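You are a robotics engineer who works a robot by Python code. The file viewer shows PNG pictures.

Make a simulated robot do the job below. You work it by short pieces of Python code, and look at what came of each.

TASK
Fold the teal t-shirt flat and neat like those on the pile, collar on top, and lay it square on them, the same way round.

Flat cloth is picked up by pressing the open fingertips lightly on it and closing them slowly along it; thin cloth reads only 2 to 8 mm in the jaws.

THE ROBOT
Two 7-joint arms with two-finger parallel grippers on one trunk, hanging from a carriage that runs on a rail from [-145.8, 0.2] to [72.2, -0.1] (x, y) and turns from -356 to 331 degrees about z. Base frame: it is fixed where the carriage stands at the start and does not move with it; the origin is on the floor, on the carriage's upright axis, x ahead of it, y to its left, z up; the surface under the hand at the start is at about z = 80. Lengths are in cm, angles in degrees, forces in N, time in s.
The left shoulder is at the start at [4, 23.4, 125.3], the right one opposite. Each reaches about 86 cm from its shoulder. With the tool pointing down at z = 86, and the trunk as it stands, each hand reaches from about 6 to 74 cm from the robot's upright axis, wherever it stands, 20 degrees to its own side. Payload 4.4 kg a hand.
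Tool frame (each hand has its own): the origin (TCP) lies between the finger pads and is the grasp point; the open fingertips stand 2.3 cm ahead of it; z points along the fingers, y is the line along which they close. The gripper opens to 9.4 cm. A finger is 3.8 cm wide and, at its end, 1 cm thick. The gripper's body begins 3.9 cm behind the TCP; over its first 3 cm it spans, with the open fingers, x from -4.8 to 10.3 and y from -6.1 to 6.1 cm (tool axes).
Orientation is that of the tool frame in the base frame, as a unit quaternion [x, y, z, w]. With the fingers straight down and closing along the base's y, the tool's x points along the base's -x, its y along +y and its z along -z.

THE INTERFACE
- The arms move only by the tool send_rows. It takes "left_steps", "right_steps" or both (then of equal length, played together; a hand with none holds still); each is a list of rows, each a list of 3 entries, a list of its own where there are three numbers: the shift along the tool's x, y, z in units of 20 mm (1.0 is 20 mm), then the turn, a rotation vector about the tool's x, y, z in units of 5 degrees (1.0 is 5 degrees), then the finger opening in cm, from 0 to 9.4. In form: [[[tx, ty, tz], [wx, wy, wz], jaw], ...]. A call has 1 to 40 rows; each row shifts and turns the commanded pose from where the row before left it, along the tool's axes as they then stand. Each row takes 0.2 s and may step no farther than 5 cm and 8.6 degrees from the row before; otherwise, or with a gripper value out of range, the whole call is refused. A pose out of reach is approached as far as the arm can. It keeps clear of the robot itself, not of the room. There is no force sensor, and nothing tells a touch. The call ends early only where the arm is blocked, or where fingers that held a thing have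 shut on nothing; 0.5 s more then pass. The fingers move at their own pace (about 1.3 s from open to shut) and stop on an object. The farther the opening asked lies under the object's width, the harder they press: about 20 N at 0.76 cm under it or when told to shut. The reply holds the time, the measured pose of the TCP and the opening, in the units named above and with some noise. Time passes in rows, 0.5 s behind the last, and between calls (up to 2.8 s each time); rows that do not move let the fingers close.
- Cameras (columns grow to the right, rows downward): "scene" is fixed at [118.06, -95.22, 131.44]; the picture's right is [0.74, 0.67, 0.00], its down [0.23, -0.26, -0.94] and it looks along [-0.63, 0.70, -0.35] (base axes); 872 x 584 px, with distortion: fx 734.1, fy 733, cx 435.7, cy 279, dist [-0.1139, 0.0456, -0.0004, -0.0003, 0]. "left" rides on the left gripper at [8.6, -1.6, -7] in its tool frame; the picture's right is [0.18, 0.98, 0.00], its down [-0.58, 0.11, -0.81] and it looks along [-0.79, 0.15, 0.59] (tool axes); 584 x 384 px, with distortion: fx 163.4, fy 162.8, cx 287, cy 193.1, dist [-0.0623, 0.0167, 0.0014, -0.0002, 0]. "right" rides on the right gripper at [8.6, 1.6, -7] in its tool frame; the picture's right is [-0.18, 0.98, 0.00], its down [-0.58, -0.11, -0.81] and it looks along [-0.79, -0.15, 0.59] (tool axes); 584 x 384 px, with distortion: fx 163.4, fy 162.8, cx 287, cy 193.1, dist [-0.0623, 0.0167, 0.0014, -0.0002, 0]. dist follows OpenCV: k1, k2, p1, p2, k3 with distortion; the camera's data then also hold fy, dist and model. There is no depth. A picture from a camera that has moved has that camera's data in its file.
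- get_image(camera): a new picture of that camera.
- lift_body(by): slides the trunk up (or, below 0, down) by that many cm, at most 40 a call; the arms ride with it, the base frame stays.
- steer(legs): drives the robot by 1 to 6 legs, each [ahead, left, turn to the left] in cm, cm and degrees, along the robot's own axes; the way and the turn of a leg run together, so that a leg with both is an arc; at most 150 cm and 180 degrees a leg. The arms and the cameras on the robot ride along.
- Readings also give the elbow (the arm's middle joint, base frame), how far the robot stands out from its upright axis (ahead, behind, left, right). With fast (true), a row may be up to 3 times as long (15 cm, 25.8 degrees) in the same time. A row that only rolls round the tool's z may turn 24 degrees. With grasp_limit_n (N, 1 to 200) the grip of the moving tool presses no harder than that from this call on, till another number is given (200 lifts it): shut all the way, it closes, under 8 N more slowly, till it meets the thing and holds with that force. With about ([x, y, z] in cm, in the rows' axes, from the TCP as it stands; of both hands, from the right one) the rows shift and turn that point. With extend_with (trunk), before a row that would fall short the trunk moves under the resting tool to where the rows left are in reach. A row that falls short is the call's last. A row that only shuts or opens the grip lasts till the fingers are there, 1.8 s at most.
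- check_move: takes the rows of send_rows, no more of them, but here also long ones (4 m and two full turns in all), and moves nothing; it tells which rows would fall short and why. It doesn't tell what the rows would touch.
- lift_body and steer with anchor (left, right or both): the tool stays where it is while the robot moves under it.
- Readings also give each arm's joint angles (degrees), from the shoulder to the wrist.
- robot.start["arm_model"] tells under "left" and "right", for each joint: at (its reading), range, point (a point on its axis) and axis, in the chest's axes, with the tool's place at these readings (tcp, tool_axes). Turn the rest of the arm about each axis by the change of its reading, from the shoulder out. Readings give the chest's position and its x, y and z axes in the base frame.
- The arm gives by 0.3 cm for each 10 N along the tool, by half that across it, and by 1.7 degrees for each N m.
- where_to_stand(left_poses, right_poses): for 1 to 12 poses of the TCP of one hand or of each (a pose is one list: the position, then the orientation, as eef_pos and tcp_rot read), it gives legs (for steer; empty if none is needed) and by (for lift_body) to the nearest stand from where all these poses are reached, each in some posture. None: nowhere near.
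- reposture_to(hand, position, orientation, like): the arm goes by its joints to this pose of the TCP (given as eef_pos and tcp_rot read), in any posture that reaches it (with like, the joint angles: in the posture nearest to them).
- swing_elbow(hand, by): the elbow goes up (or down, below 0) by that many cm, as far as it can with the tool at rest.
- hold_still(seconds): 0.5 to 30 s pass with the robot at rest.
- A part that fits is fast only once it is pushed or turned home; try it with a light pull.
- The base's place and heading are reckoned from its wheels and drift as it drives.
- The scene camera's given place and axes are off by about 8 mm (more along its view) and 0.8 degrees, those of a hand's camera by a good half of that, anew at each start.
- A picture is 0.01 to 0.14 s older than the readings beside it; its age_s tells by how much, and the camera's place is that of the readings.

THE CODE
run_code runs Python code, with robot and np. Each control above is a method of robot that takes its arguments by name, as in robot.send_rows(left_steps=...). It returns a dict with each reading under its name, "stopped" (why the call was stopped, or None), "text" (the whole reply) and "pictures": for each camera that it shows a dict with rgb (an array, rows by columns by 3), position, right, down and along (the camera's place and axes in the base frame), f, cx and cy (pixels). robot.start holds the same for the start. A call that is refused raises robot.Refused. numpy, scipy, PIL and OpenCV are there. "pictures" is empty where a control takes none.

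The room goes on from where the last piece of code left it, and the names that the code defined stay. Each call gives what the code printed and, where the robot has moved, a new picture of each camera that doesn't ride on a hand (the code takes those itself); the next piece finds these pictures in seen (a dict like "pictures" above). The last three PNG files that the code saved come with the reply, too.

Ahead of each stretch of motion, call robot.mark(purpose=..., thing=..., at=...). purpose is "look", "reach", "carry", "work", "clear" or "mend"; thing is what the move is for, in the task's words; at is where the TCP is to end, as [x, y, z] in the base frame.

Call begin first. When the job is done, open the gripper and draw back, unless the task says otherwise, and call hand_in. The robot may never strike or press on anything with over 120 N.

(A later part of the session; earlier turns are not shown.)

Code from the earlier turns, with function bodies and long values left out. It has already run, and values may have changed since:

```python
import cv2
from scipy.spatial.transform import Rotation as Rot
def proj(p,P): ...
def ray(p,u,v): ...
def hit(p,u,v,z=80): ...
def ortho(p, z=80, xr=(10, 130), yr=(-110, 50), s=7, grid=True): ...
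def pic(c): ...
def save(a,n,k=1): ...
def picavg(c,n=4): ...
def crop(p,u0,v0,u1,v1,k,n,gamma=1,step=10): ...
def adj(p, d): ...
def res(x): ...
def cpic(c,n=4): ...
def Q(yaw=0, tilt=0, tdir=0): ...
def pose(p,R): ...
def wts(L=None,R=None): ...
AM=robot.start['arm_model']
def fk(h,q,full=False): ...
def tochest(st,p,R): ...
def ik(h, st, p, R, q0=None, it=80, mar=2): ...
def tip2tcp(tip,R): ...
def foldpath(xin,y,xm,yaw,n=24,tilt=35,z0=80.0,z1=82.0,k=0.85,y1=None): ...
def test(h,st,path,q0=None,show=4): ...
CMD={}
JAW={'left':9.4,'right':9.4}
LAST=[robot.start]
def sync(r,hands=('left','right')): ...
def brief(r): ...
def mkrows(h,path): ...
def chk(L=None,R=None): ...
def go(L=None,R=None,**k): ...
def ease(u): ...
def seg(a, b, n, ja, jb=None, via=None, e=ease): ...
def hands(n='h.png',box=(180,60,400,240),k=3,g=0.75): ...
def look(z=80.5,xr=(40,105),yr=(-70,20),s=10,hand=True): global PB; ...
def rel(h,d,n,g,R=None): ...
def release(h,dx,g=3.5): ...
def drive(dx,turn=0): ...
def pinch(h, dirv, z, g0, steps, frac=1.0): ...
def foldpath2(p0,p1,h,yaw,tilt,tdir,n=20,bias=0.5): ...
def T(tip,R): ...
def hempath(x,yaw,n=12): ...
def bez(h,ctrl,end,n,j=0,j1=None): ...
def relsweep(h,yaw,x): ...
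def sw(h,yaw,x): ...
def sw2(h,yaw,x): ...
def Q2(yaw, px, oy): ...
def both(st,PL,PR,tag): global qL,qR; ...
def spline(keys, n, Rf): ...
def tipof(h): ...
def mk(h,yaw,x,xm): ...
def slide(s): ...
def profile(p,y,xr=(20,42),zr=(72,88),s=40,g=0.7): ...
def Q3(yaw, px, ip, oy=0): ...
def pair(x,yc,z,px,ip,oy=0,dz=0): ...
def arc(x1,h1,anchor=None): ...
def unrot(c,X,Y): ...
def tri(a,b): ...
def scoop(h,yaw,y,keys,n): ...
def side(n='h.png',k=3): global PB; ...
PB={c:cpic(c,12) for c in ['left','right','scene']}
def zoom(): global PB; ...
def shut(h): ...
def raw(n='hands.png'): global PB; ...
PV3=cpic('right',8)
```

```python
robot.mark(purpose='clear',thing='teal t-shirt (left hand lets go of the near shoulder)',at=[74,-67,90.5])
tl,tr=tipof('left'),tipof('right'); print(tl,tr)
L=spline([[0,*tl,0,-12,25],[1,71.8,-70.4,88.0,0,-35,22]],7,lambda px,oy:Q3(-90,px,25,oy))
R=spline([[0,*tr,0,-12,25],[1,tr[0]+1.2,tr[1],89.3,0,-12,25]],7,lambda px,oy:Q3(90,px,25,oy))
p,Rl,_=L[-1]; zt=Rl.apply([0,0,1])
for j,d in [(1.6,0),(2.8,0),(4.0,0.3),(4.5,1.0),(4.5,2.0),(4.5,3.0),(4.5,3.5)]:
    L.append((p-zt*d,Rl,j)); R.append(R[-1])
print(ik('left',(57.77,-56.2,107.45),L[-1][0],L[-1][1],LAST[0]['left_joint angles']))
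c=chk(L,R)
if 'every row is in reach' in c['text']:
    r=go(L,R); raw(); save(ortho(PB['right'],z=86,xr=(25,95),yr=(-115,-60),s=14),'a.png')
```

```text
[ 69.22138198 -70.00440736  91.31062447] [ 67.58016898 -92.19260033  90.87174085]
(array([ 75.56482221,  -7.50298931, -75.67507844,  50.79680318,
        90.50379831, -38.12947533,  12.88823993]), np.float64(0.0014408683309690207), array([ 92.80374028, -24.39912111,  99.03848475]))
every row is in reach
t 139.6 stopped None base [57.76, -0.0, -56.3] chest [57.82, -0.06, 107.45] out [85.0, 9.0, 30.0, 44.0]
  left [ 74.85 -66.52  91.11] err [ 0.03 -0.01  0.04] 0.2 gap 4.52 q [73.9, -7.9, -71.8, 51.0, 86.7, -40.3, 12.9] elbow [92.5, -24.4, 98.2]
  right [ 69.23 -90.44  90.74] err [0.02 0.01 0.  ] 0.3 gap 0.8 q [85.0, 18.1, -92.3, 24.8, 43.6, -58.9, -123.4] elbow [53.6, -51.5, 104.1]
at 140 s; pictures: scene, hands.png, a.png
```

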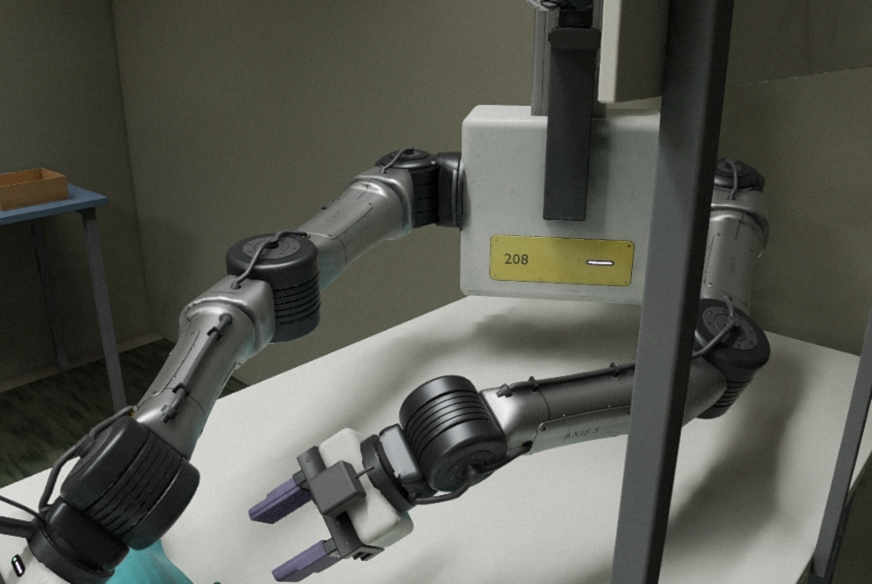

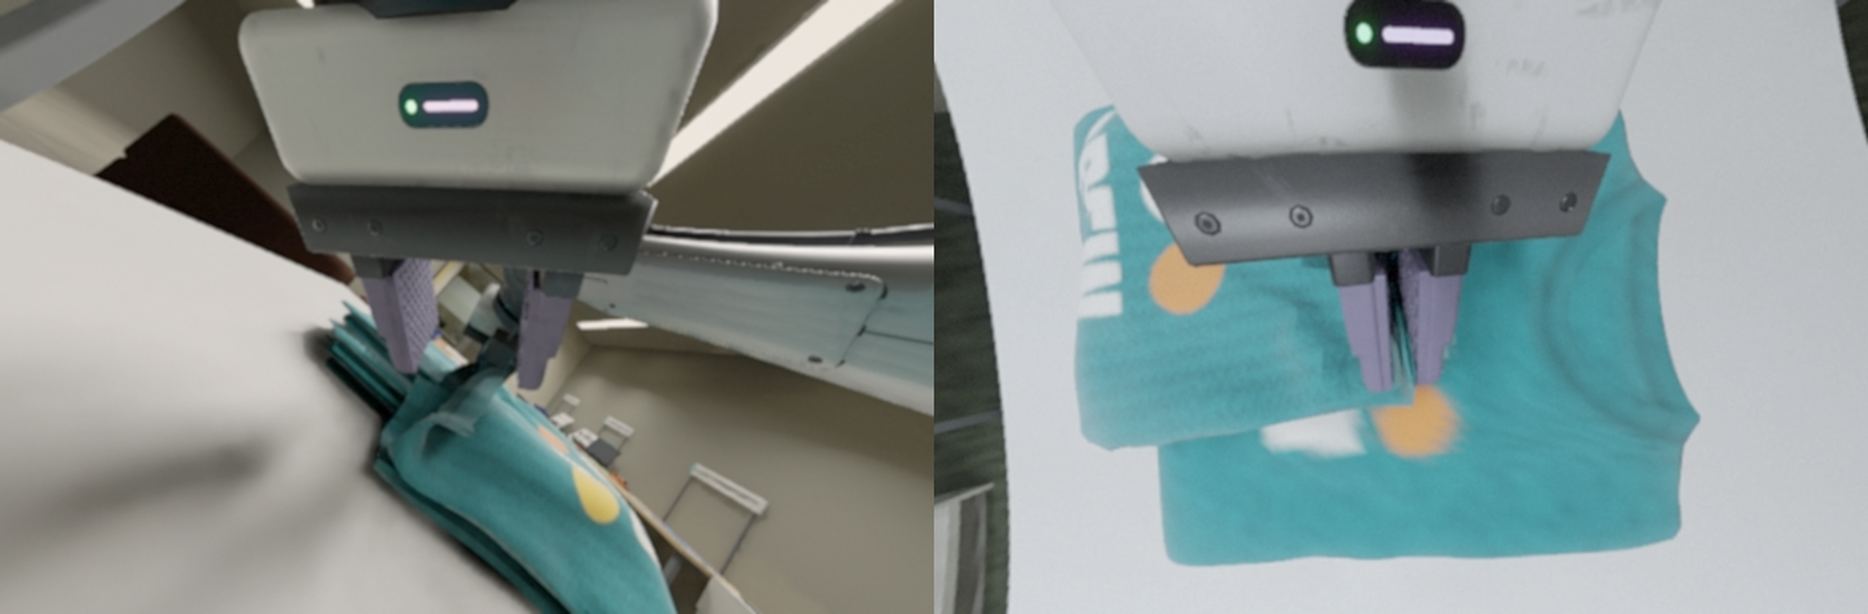

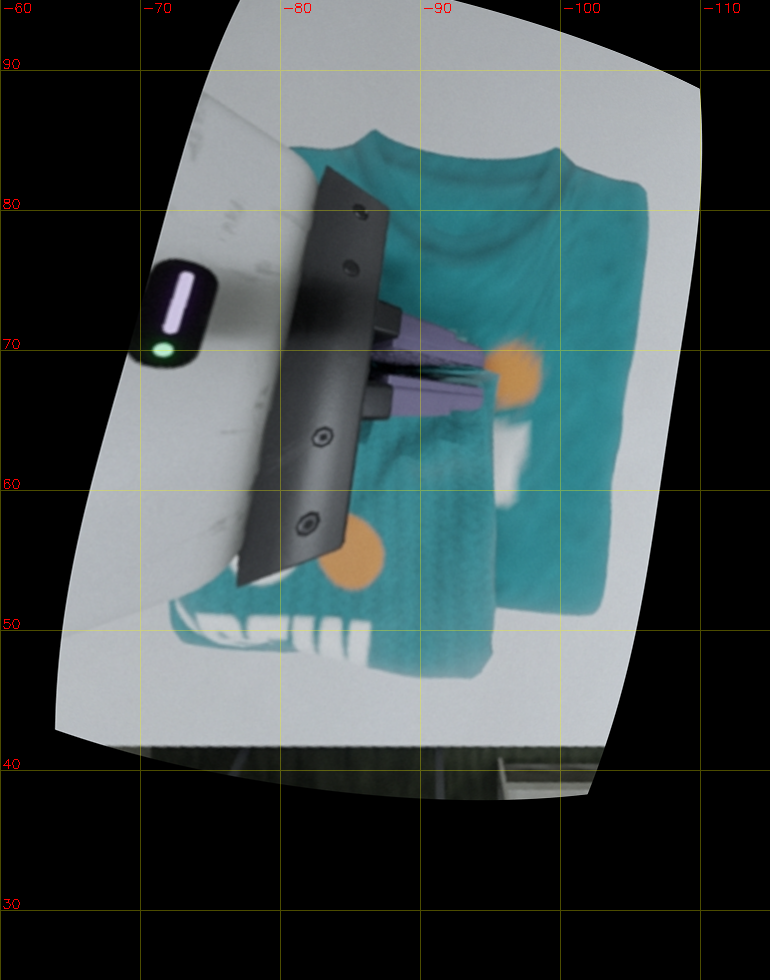

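```python
print(CMD, JAW)
raw()
```

```text
{'left': (array([ 74.81505339, -66.51426555,  91.07416994]), Rotation.from_matrix(array([[-0.24240388,  0.81915204, -0.51983679],
                            [ 0.71062941, -0.21486551, -0.66995422],
                            [-0.66048937, -0.53181081, -0.5300293 ]]))), 'right': (array([ 69.21356254, -90.44994901,  90.73712782]), Rotation.from_matrix(array([[ 0.08786728, -0.9781476 , -0.18843198],
                            [-0.64669058,  0.08786728, -0.75767449],
                            [ 0.75767449,  0.18843198, -0.62483818]])))} {'left': 4.5, 'right': 0.0}
at 140 s; pictures: hands.png
```

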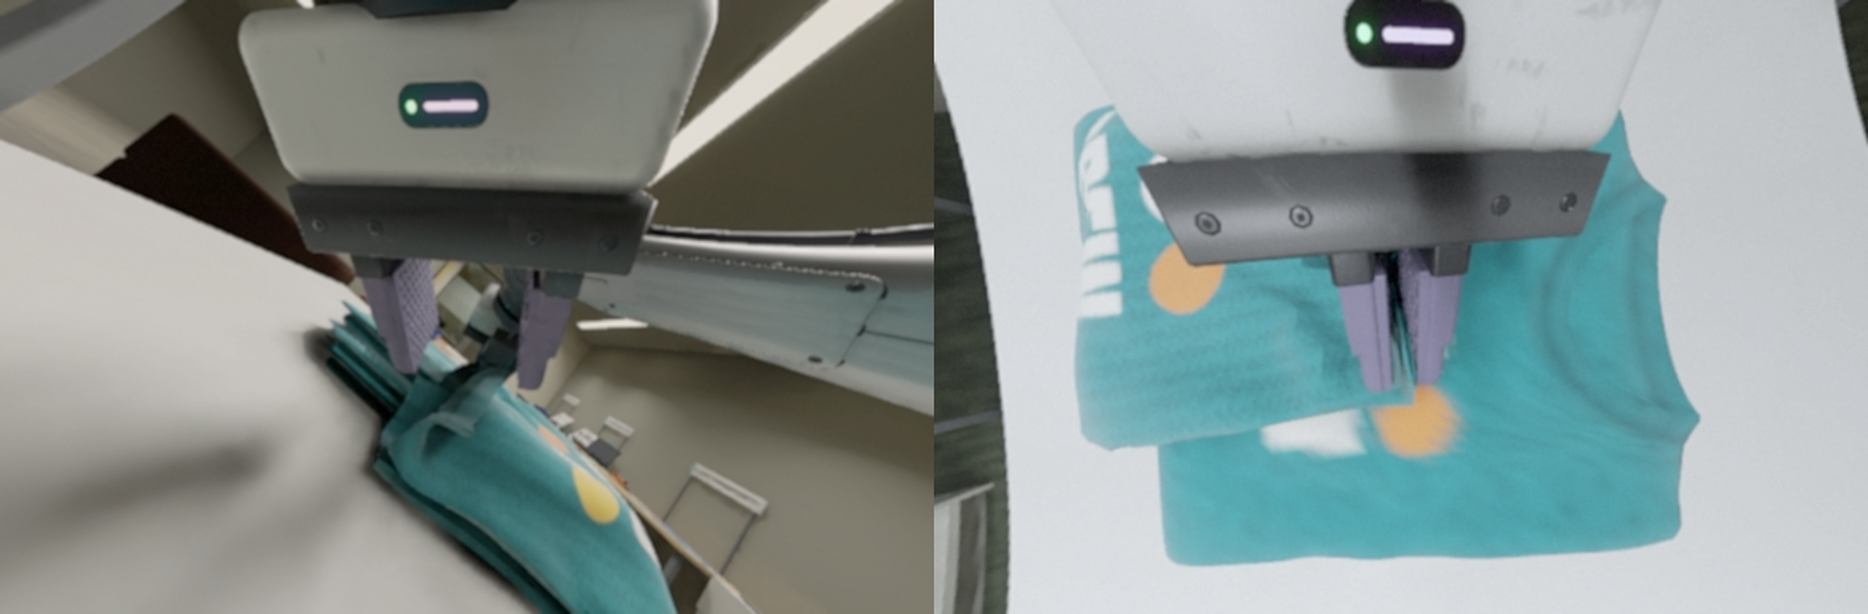

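```python
save(PB['scene']['rgb'],'scene.png',1.5)
save(ortho(PB['right'],z=86,xr=(30,100),yr=(-115,-60),s=14),'o_r.png')
print(LAST[0]['text'])
print(arc(45,-35))
qr=LAST[0]['right_joint angles']
for x,h in [(57.8,-56.3),(54,-50),(50,-43),(45,-35),(50,-29),(56,-22),(62,-15),(68,-9),(71,-6)]:
    qr,e,el=ik('right',(x,h,107.45),*CMD['right'],qr); print(x,h,qr.round(0),round(e,2),el.round(1))
```

```text
t: 139.6
left_eef_pos: [74.85, -66.52, 91.11]
left_tcp_rot: [0.613, 0.624, -0.481, 0.055]
left_finger_gap: 4.52
left_joint angles: [73.9, -7.9, -71.8, 51.0, 86.7, -40.3, 12.9]
left_elbow: [92.5, -24.4, 98.2]
right_eef_pos: [69.23, -90.44, 90.74]
right_tcp_rot: [0.639, -0.636, 0.222, 0.372]
right_finger_gap: 0.8
right_joint angles: [85.0, 18.1, -92.3, 24.8, 43.6, -58.9, -123.4]
right_elbow: [53.6, -51.5, 104.1]
left joints allow a turn about the tool's z of: [180.0, -160.0]
right joints allow a turn about the tool's z of: [300.0, -50.0]
trunk travel left (down, up): [-21.1, 55.9]
robot x, y, heading: [57.76, -0.0, -56.3]
stands out: [85.0, 9.0, 30.0, 44.0]
chest position: [57.82, -0.06, 107.45]
chest axes: [[0.556, -0.8312, -0.0001], [0.8312, 0.556, 0.0], [0.0001, 0.0, 1.0]]
[-8.971316390426159, -9.177213767230006, 21.299999999999997]
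57.8 -56.3 [  85.   18.  -92.   24.   44.  -59. -124.] 0.02 [ 53.9 -51.3 104.1]
54 -50 [  85.   25.  -93.   31.   43.  -63. -119.] 0.0 [ 51.2 -53.4 104.3]
50 -43 [  85.   33.  -93.   36.   42.  -66. -115.] 0.0 [ 49.2 -55.3 104.5]
45 -35 [  85.   39.  -93.   38.   42.  -68. -113.] 0.0 [ 48.  -56.6 104.7]
50 -29 [  85.   60.  -94.   60.   40.  -73. -107.] 0.0 [ 45.6 -59.8 105.5]
56 -22 [  85.   81.  -95.   75.   39.  -73. -105.] 0.0 [ 45.4 -60.4 106.4]
62 -15 [  84.  100.  -96.   84.   39.  -69. -105.] 0.0 [ 46.7 -58.9 107.5]
68 -9 [  83.  116.  -98.   88.   40.  -62. -108.] 0.0 [ 49.3 -56.2 108.6]
71 -6 [  83.  123. -100.   88.   41.  -58. -110.] 0.01 [ 51.2 -54.6 109.2]
at 140 s; pictures: scene.png, o_r.png
```

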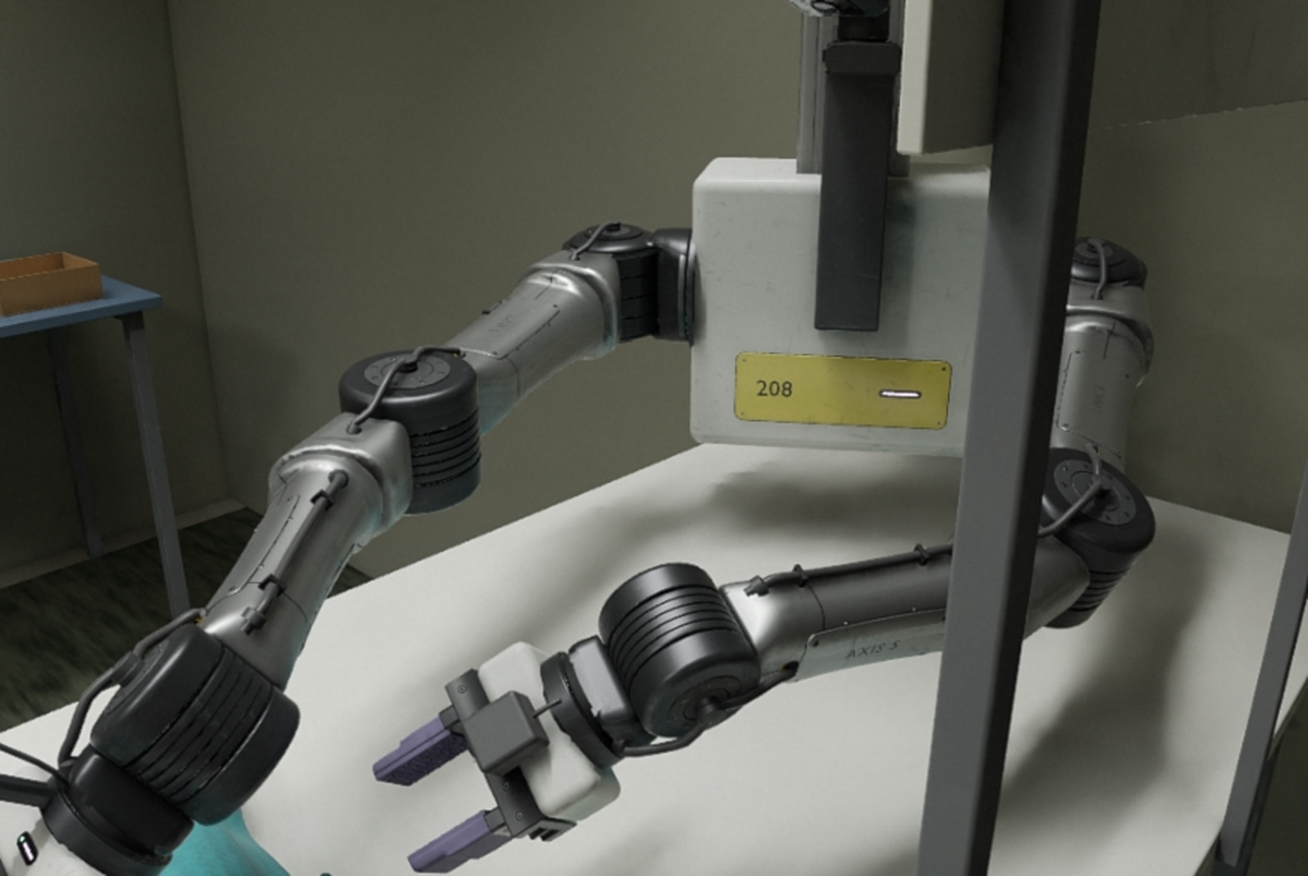

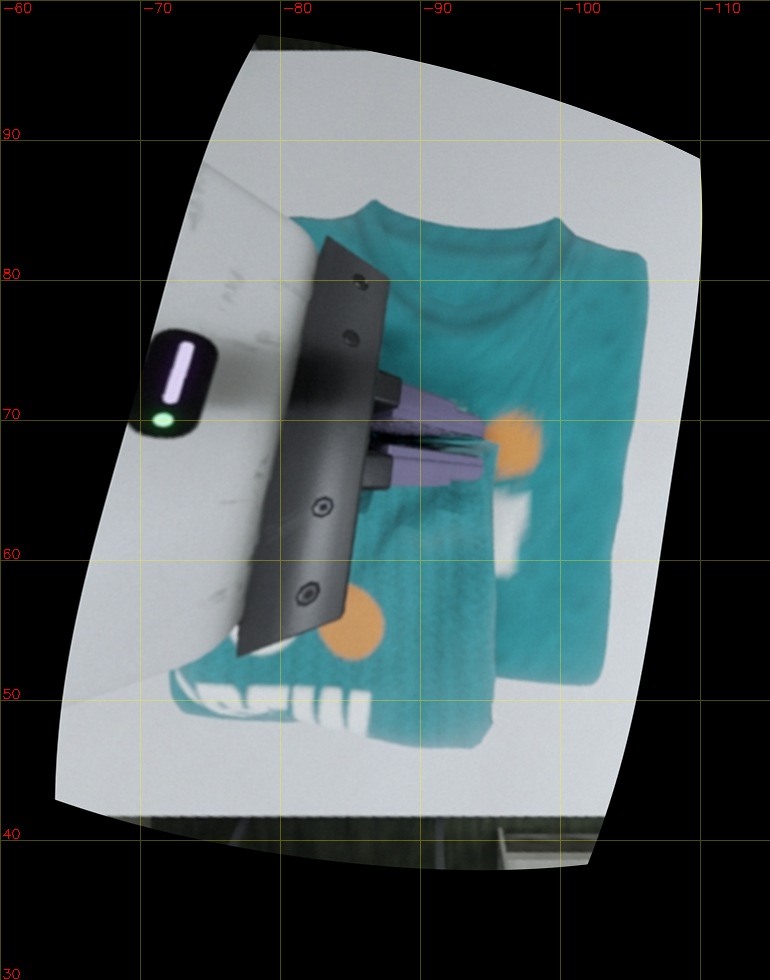

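```python
robot.mark(purpose='carry',thing='teal t-shirt',at=[69.2,-90.4,90.7])
r=robot.steer(legs=[arc(45,-35)],anchor='right'); LAST[0]=r; sync(r,('left',)); brief(r); print(r['text'][:300])
raw(); save(ortho(PB['right'],z=86,xr=(30,100),yr=(-115,-60),s=14),'o_r.png')
```

```text
t 143.8 stopped None base [44.96, -0.09, -34.7] chest [44.9, -0.07, 107.46] out [76.0, 9.0, 30.0, 64.0]
  left [ 85.17 -55.63  91.09] err [0. 0. 0.] 0.0 gap 4.52 q [73.8, -7.9, -71.8, 50.9, 86.8, -40.3, 12.8] elbow [86.1, -9.9, 98.2]
  right [ 69.51 -90.37  90.8 ] err [0.3  0.08 0.06] 0.2 gap 0.8 q [85.1, 39.3, -93.2, 38.3, 41.5, -68.7, -112.4] elbow [48.1, -56.6, 104.7]
t: 143.8
left_eef_pos: [85.17, -55.63, 91.09]
left_tcp_rot: [0.485, 0.728, -0.463, 0.144]
left_finger_gap: 4.52
left_joint angles: [73.8, -7.9, -71.8, 50.9, 86.8, -40.3, 12.8]
left_elbow: [86.1, -9.9, 98.2]
right_eef_pos: [69.51, -90.37, 90.8]
right_tcp_rot: [0.638, -0.636, 0.224, 0.371]
right_finge
at 144 s; pictures: scene, hands.png, o_r.png
```

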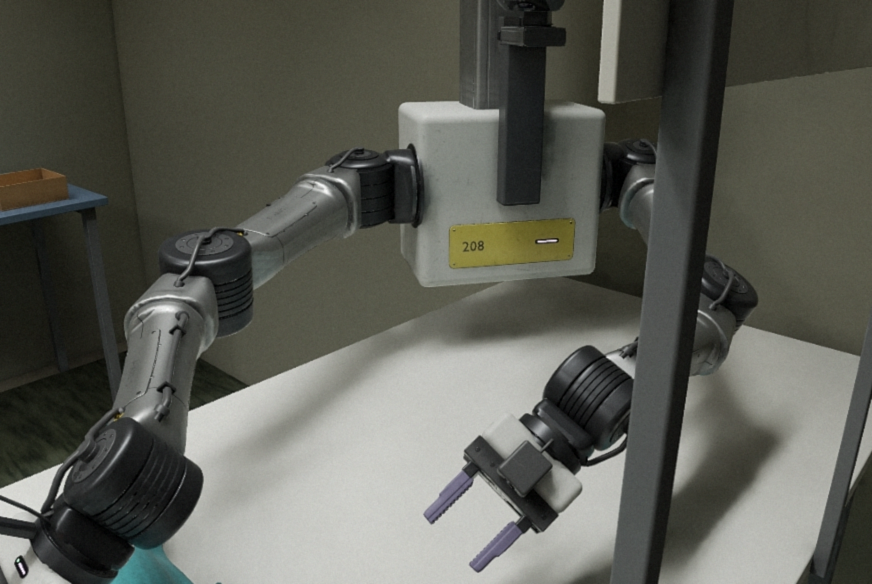

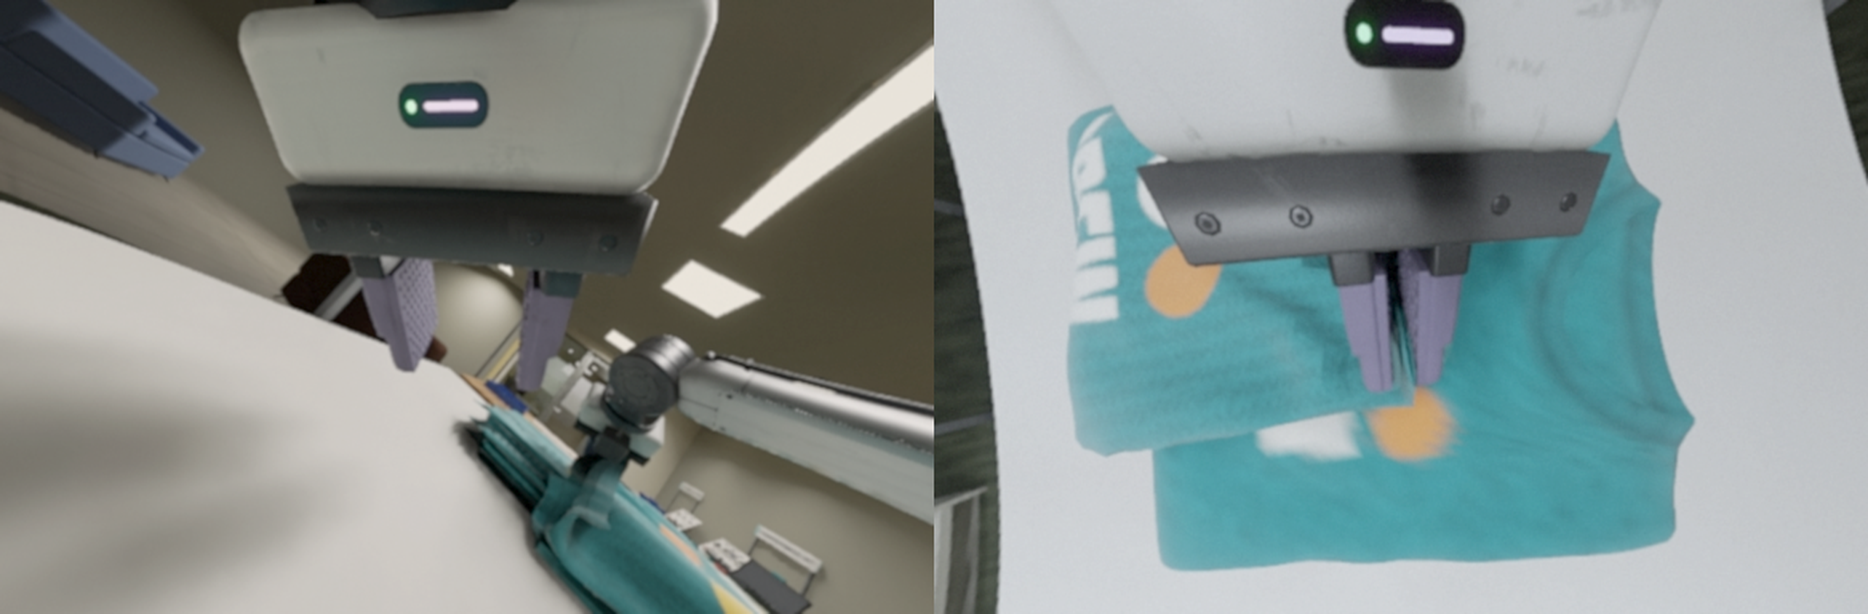

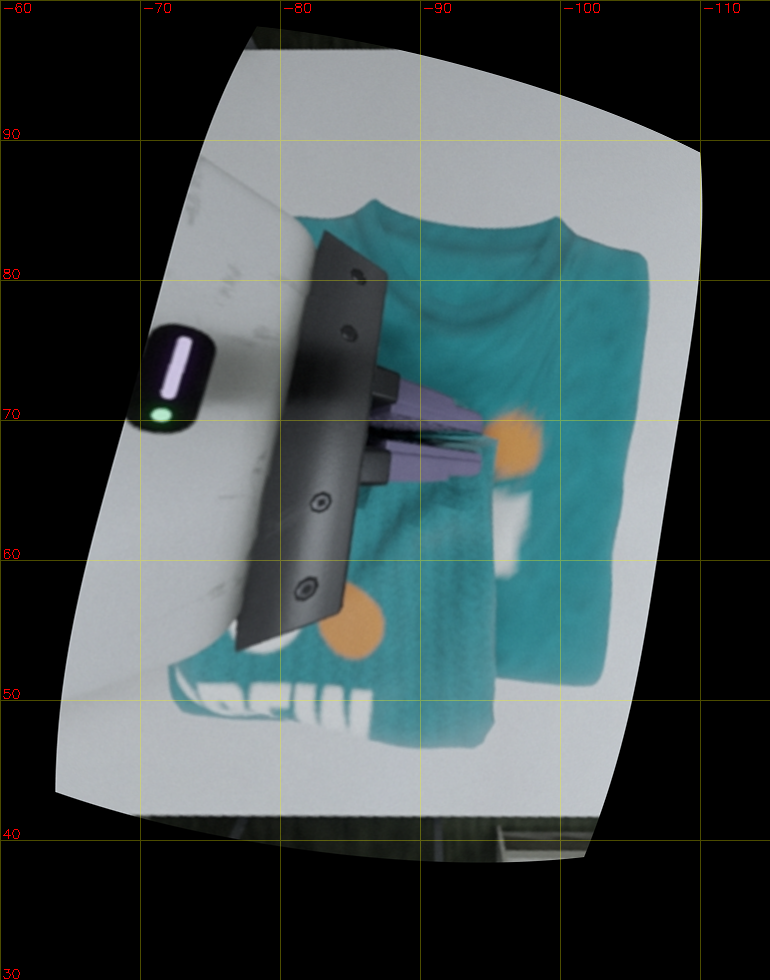

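```python
p=cpic('left',10)
a=p['rgb'][::-1,::-1]
save((255*(cv2.resize(a[230:384,270:450],None,fx=6,fy=6,interpolation=cv2.INTER_CUBIC)/255.)**0.6).astype(np.uint8),'l.png')
print(AM['left']['range'],AM['left']['point'])
```

```text
[[-66.0, 170.0], [-23.0, 147.0], [-147.0, 147.0], [2.0, 144.0], [-164.0, 164.0], [-115.0, 115.0], [-172.0, 172.0]] [[4.0, 16.14, 0.0], [4.0, 23.44, 0.0], [14.03, 26.75, -3.82], [38.72, 31.87, -11.65], [43.6, 22.86, -7.99], [47.53, 3.2, 1.38], [47.54, 3.2, -4.12]]
at 144 s; pictures: l.png
```

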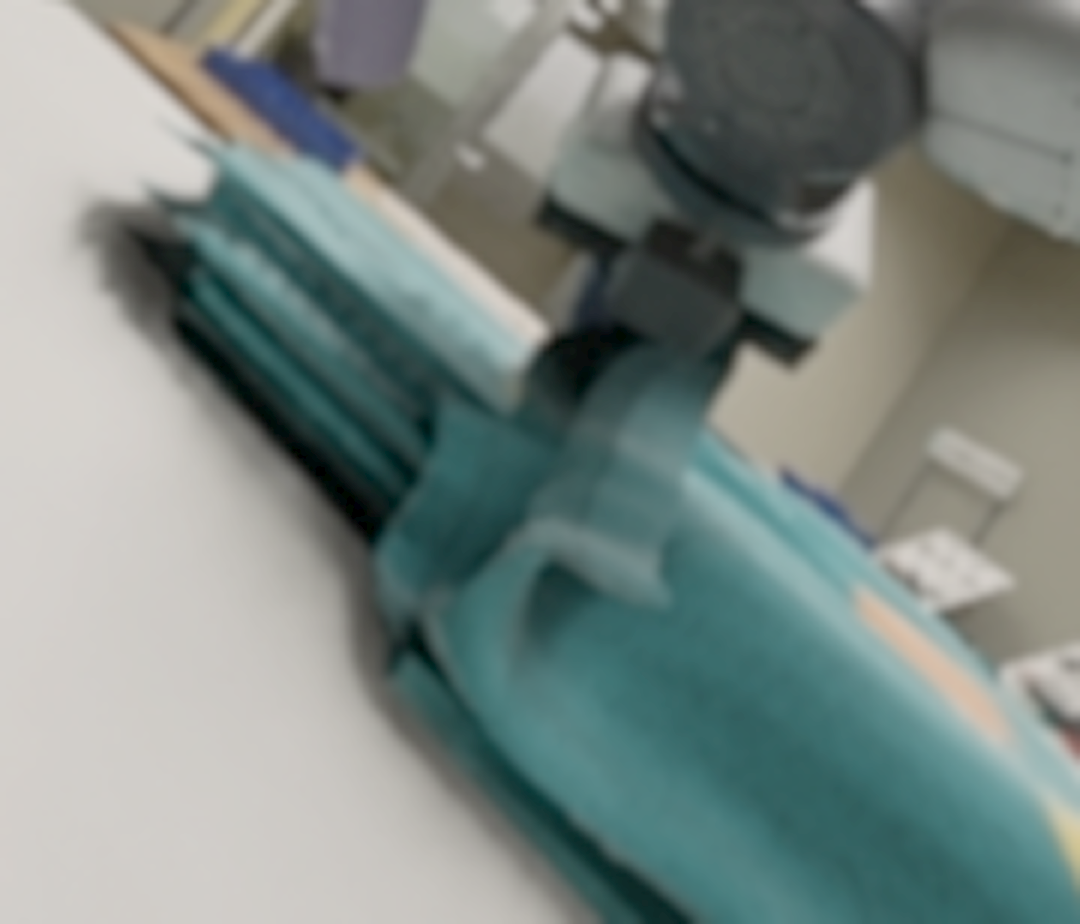

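```python
st=(44.93,-34.7,107.46)
def c2b(st,pc): return Rot.from_euler('z',st[1],degrees=True).apply([pc[0],pc[1],0])+[st[0],0,pc[2]]
ql=LAST[0]['left_joint angles']
for pc,R in [((26,-8,95),Q(-110,15,-110)),((26,-12,95),Q(-110,15,-110)),((24,-14,96),Q(-115,25,-115)),((28,-10,96),Q(-100,20,-100))]:
    end=(c2b(st,pc),R)
    P=seg(CMD['left'],end,14,4.5)
    q=np.array(ql)
    for p,Rr,j in P: q,e,el=ik('left',st,p,Rr,q)
    elc,_=tochest(st,el,R)
    print(pc,end[0].round(1),q.round(0),round(e,2),'elbow now',el.round(1),'final elbow',c2b((71,-6),elc).round(1),'final tcp',c2b((71,-6),pc).round(1))
    chk(L=P)
```

```text
(26, -8, 95) [ 61.8 -21.4  95. ] [ 95.   6. -87. 132.  84. -80.  52.] 0.0 elbow now [ 92.8  -3.6 110.7] final elbow [114.7  19.8   3.2] final tcp [ 96.  -10.7  95. ]
every row is in reach
(26, -12, 95) [ 59.5 -24.7  95. ] [ 95.   0. -87. 125.  84. -80.  51.] 0.0 elbow now [ 90.5  -6.8 110.8] final elbow [114.2  15.9   3.3] final tcp [ 95.6 -14.7  95. ]
every row is in reach
(24, -14, 96) [ 56.7 -25.2  96. ] [ 94.  -1. -86. 129.  76. -75.  52.] 0.0 elbow now [ 90.1  -7.3 110.1] final elbow [114.1  15.3   2.6] final tcp [ 93.4 -16.4  96. ]
every row is in reach
(28, -10, 96) [ 62.3 -24.2  96. ] [ 95.   5. -86. 129.  79. -80.  60.] 0.0 elbow now [ 92.5  -4.1 110.9] final elbow [114.7  19.2   3.4] final tcp [ 97.8 -12.9  96. ]
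every row is in reach
at 144 s; pictures: scene
```

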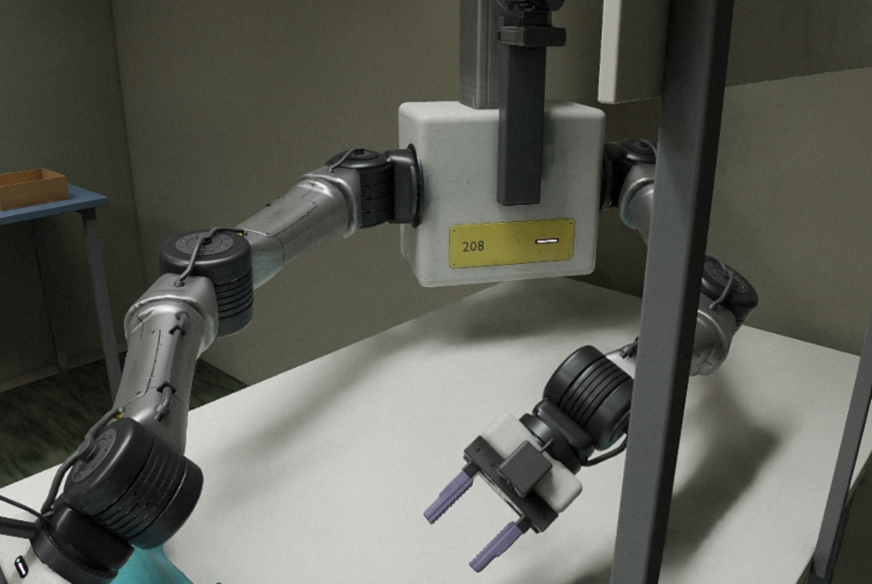

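```python
ims=[]
for c in ['left','right']:
    p=robot.start['pictures'][c]; a=p['rgb'].copy()
    for P,col in [((115,20,110),(255,0,0)),((115,20,80),(0,255,0)),((108,-23,110),(0,0,255)),((106.7,32,80),(255,255,0))]:
        u,v=proj(p,np.array(P,float)); print(c,P,round(u),round(v),p['position'])
        cv2.circle(a,(int(u),int(v)),3,col,1)
    ims.append(a)
save((255*(np.hstack(ims)/255.)**0.7).astype(np.uint8),'st.png',1.6)
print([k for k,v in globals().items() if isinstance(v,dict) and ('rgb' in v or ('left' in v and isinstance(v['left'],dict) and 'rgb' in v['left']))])
```

```text
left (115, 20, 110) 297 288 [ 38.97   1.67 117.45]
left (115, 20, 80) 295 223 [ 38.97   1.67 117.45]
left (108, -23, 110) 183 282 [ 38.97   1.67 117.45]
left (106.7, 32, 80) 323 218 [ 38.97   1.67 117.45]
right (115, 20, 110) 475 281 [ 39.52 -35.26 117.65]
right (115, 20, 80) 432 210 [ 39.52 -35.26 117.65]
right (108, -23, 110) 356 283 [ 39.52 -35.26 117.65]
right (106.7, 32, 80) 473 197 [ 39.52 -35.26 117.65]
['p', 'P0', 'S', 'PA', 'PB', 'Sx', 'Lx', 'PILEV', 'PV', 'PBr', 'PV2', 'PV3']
at 144 s; pictures: st.png
```

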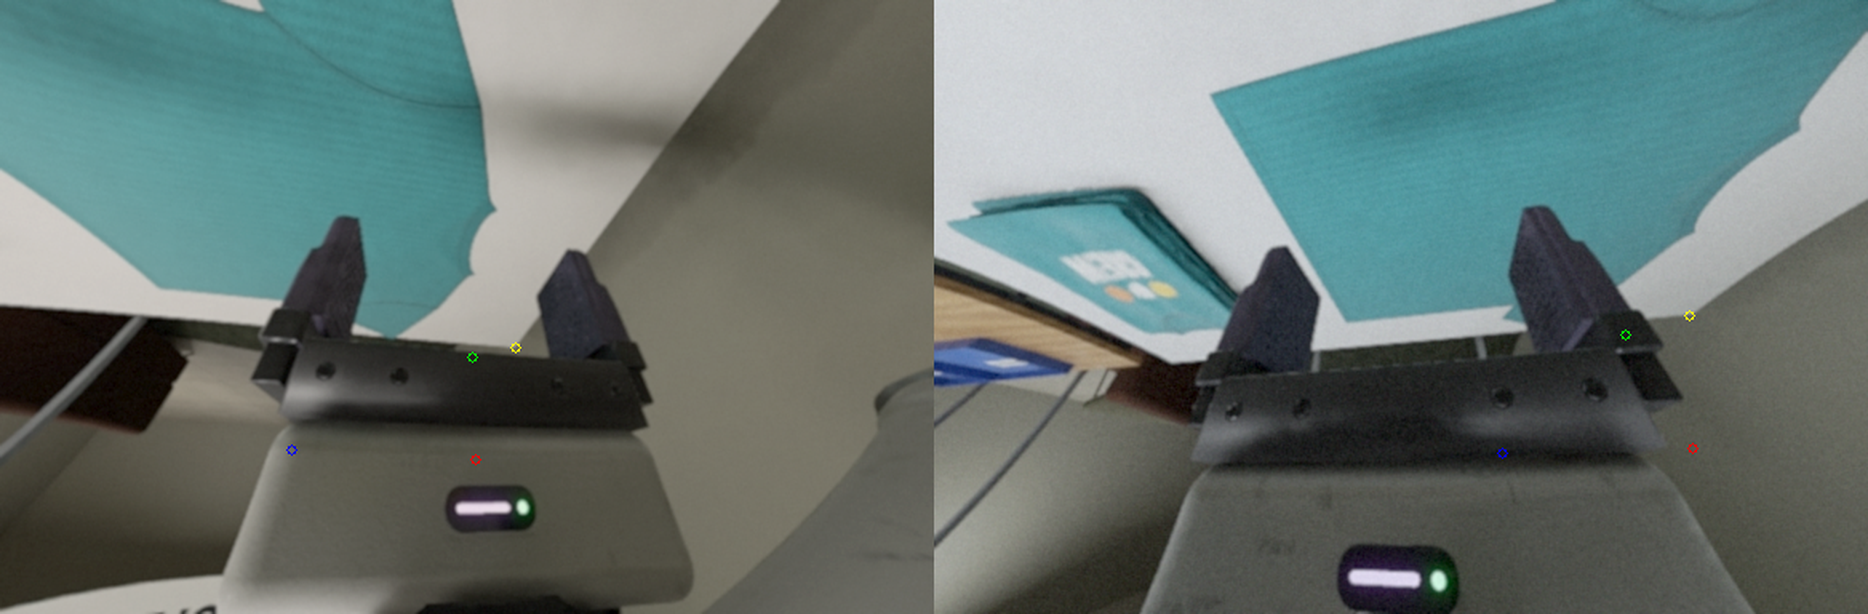

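```python
end=(c2b(st,(26,-9,96)),Q(-110,20,-110))
robot.mark(purpose='clear',thing='teal t-shirt',at=[float(v) for v in end[0]])
r=go(L=seg(CMD['left'],end,13,4.5))
el=np.array(r['left_elbow']); elc,_=tochest(st,el,end[1]); print('final elbow',c2b((71,-6),elc).round(1))
# reach table for the right hand
for x,h,cz in [(71,-6,107.45),(71.5,-8,107.45),(71.5,-10,107.45),(71.5,-4,107.45),(71.5,-6,103),(71.5,-10,103)]:
    out=[]
    for tip,R in [((79.6,-103.4,87.5),Q3(90,-20,25,25)),((80.6,-104.6,87.5),Q3(90,-20,25,25)),((80.6,-104.6,87.5),Q3(90,-12,25,25)),((79.6,-103.4,86.5),Q3(90,-30,25,15))]:
        q,e,el=ik('right',(x,h,cz),tip2tcp(tip,R),R,[83,100,-100,50,41,-58,-110]); out.append((q[[1,3,5]].round(0).tolist(),round(e,2)))
    print(x,h,cz,out)
```

```text
t 146.9 stopped None base [44.95, -0.09, -34.6] chest [44.89, -0.03, 107.22] out [76.0, 9.0, 32.0, 64.0]
  left [ 61.21 -22.1   95.97] err [ 0.03  0.1  -0.03] 0.1 gap 4.52 q [94.7, 6.4, -85.5, 132.7, 80.8, -78.1, 52.9] elbow [92.9, -3.4, 110.5]
  right [ 69.49 -90.32  90.78] err [0.28 0.13 0.04] 0.2 gap 0.8 q [85.3, 39.5, -93.2, 38.7, 41.5, -68.9, -112.5] elbow [48.0, -56.7, 104.5]
final elbow [114.7  20.1   3. ]
71 -6 107.45 [([91.0, 41.0, -53.0], np.float64(0.0)), ([85.0, 31.0, -49.0], np.float64(0.0)), ([90.0, 37.0, -45.0], np.float64(0.02)), ([75.0, 10.0, -56.0], np.float64(0.31))]
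71.5 -8 107.45 [([88.0, 41.0, -53.0], np.float64(0.01)), ([83.0, 31.0, -50.0], np.float64(0.0)), ([88.0, 37.0, -45.0], np.float64(0.02)), ([73.0, 10.0, -56.0], np.float64(0.34))]
71.5 -10 107.45 [([85.0, 40.0, -54.0], np.float64(0.01)), ([80.0, 29.0, -50.0], np.float64(0.01)), ([85.0, 36.0, -46.0], np.float64(0.0)), ([70.0, 10.0, -57.0], np.float64(0.49))]
71.5 -4 107.45 [([94.0, 42.0, -52.0], np.float64(0.0)), ([89.0, 33.0, -48.0], np.float64(0.02)), ([93.0, 38.0, -44.0], np.float64(0.01)), ([77.0, 10.0, -55.0], np.float64(0.14))]
71.5 -6 103 [([94.0, 44.0, -59.0], np.float64(0.0)), ([89.0, 36.0, -56.0], np.float64(0.01)), ([93.0, 40.0, -51.0], np.float64(0.01)), ([80.0, 18.0, -62.0], np.float64(0.01))]
71.5 -10 103 [([88.0, 43.0, -60.0], np.float64(0.01)), ([83.0, 33.0, -56.0], np.float64(0.0)), ([87.0, 39.0, -52.0], np.float64(0.02)), ([71.0, 10.0, -61.0], np.float64(0.14))]
at 147 s; pictures: scene
```

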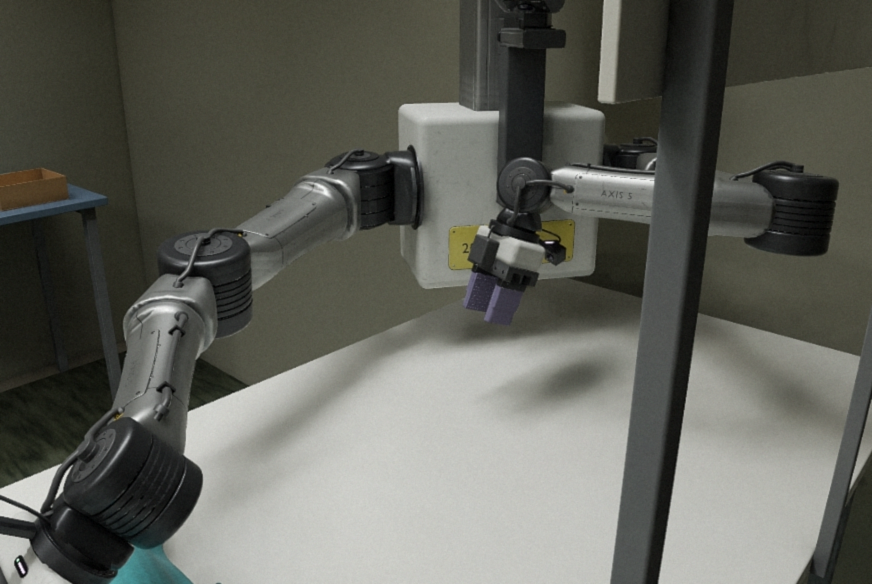

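```python
robot.mark(purpose='carry',thing='teal t-shirt',at=[69.4,-90.4,90.7])
r=robot.steer(legs=[arc(71.2,-7)],anchor='right'); LAST[0]=r; sync(r,('left',)); brief(r); print(r['text'][:200])
raw(); save(ortho(PB['right'],z=86,xr=(30,100),yr=(-115,-60),s=14),'o_r.png')
```

```text
t 153.3 stopped None base [71.16, -0.01, -6.7] chest [71.26, -0.08, 107.77] out [49.0, 21.0, 32.0, 93.0]
  left [ 95.99 -11.99  96.01] err [0. 0. 0.] 0.0 gap 4.52 q [94.2, 6.4, -86.2, 132.8, 80.1, -77.9, 53.0] elbow [115.3, 19.4, 110.7]
  right [ 69.99 -90.33  90.83] err [0.78 0.12 0.09] 0.6 gap 0.8 q [83.0, 122.1, -99.6, 88.4, 40.5, -58.8, -109.0] elbow [51.39, -54.9, 109.4]
t: 153.3
left_eef_pos: [95.99, -11.99, 96.01]
left_tcp_rot: [0.646, 0.743, -0.115, 0.131]
left_finger_gap: 4.52
left_joint angles: [94.2, 6.4, -86.2, 132.8, 80.1, -77.9, 53.0]
left_elbow: [115.3, 19.4
at 153 s; pictures: scene, hands.png, o_r.png
```

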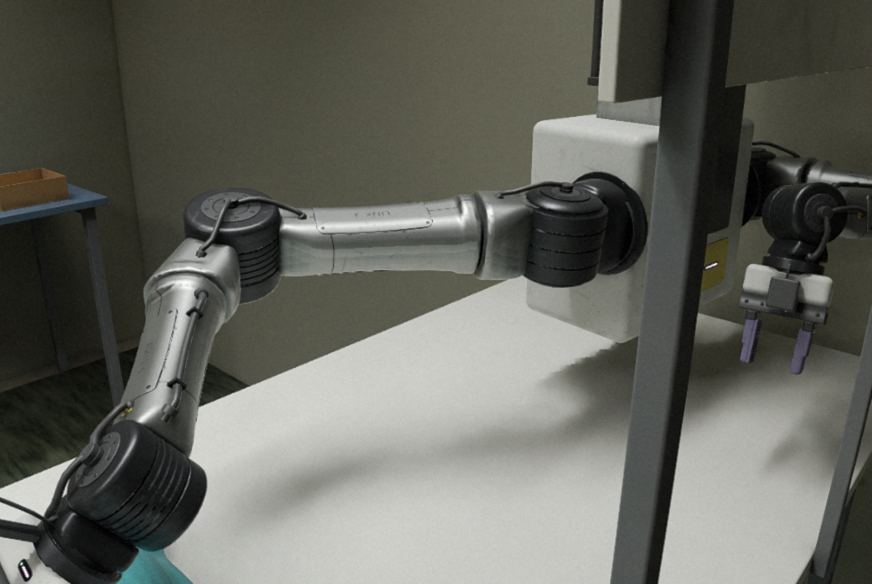

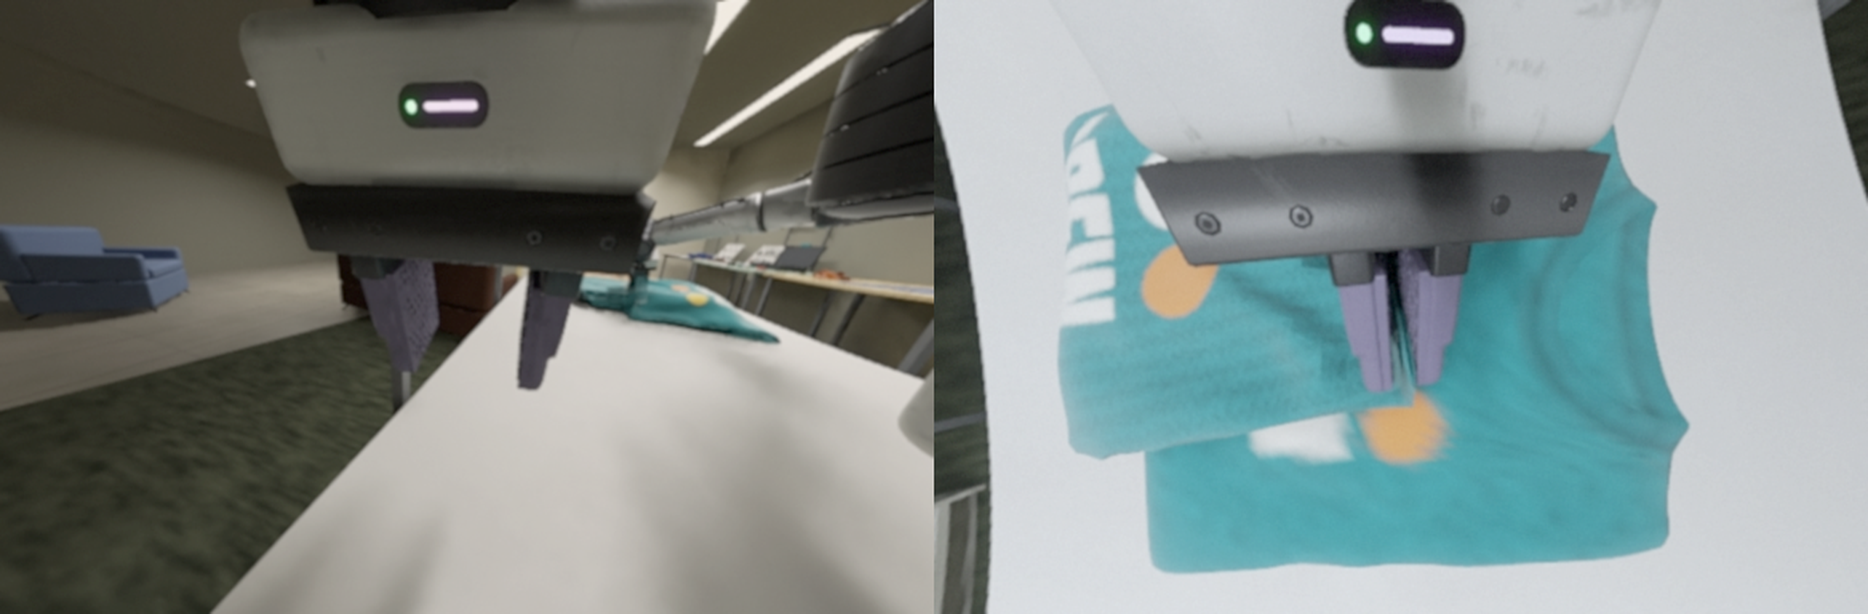

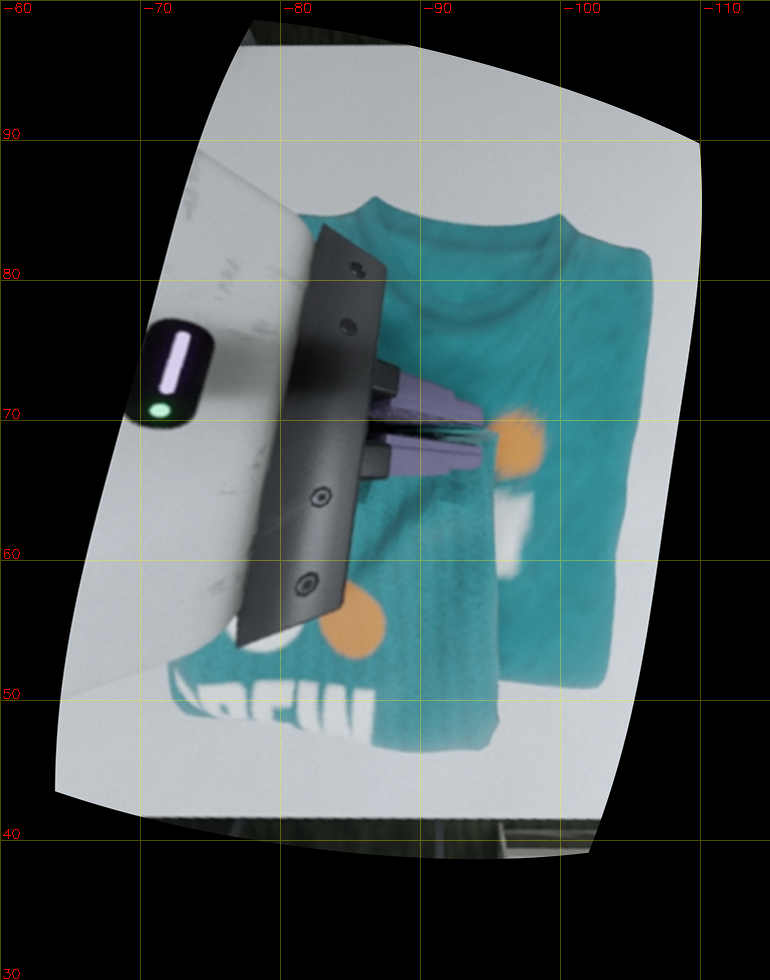

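```python
sync(LAST[0]); print(tipof('right'))
R1=Q3(90,-16,25,25); e1=T((76.0,-98.4,88.8),R1)
P=seg(CMD['right'],e1,12,0.0)
c=chk(R=P)
if 'every row is in reach' in c['text']:
    robot.mark(purpose='carry',thing='teal t-shirt',at=[float(v) for v in e1[0]])
    r=go(R=P)
    raw(); save(ortho(PB['right'],z=86,xr=(30,100),yr=(-115,-60),s=14),'o_r.png')
```

```text
[ 69.57138198 -92.07440736  89.39062447]
every row is in reach
t 156.2 stopped None base [71.16, -0.01, -6.7] chest [71.25, -0.05, 107.77] out [49.0, 11.0, 32.0, 98.0]
  left [ 95.99 -11.96  96.  ] err [ 0.    0.03 -0.01] 0.0 gap 4.52 q [94.2, 6.4, -86.2, 132.8, 80.1, -77.9, 53.0] elbow [115.3, 19.4, 110.7]
  right [ 76.54 -96.59  90.19] err [-0.03  0.08 -0.02] 0.3 gap 0.84 q [81.0, 105.5, -99.3, 67.7, 44.2, -58.9, -112.4] elbow [61.1, -59.6, 108.4]
at 156 s; pictures: scene, hands.png, o_r.png
```

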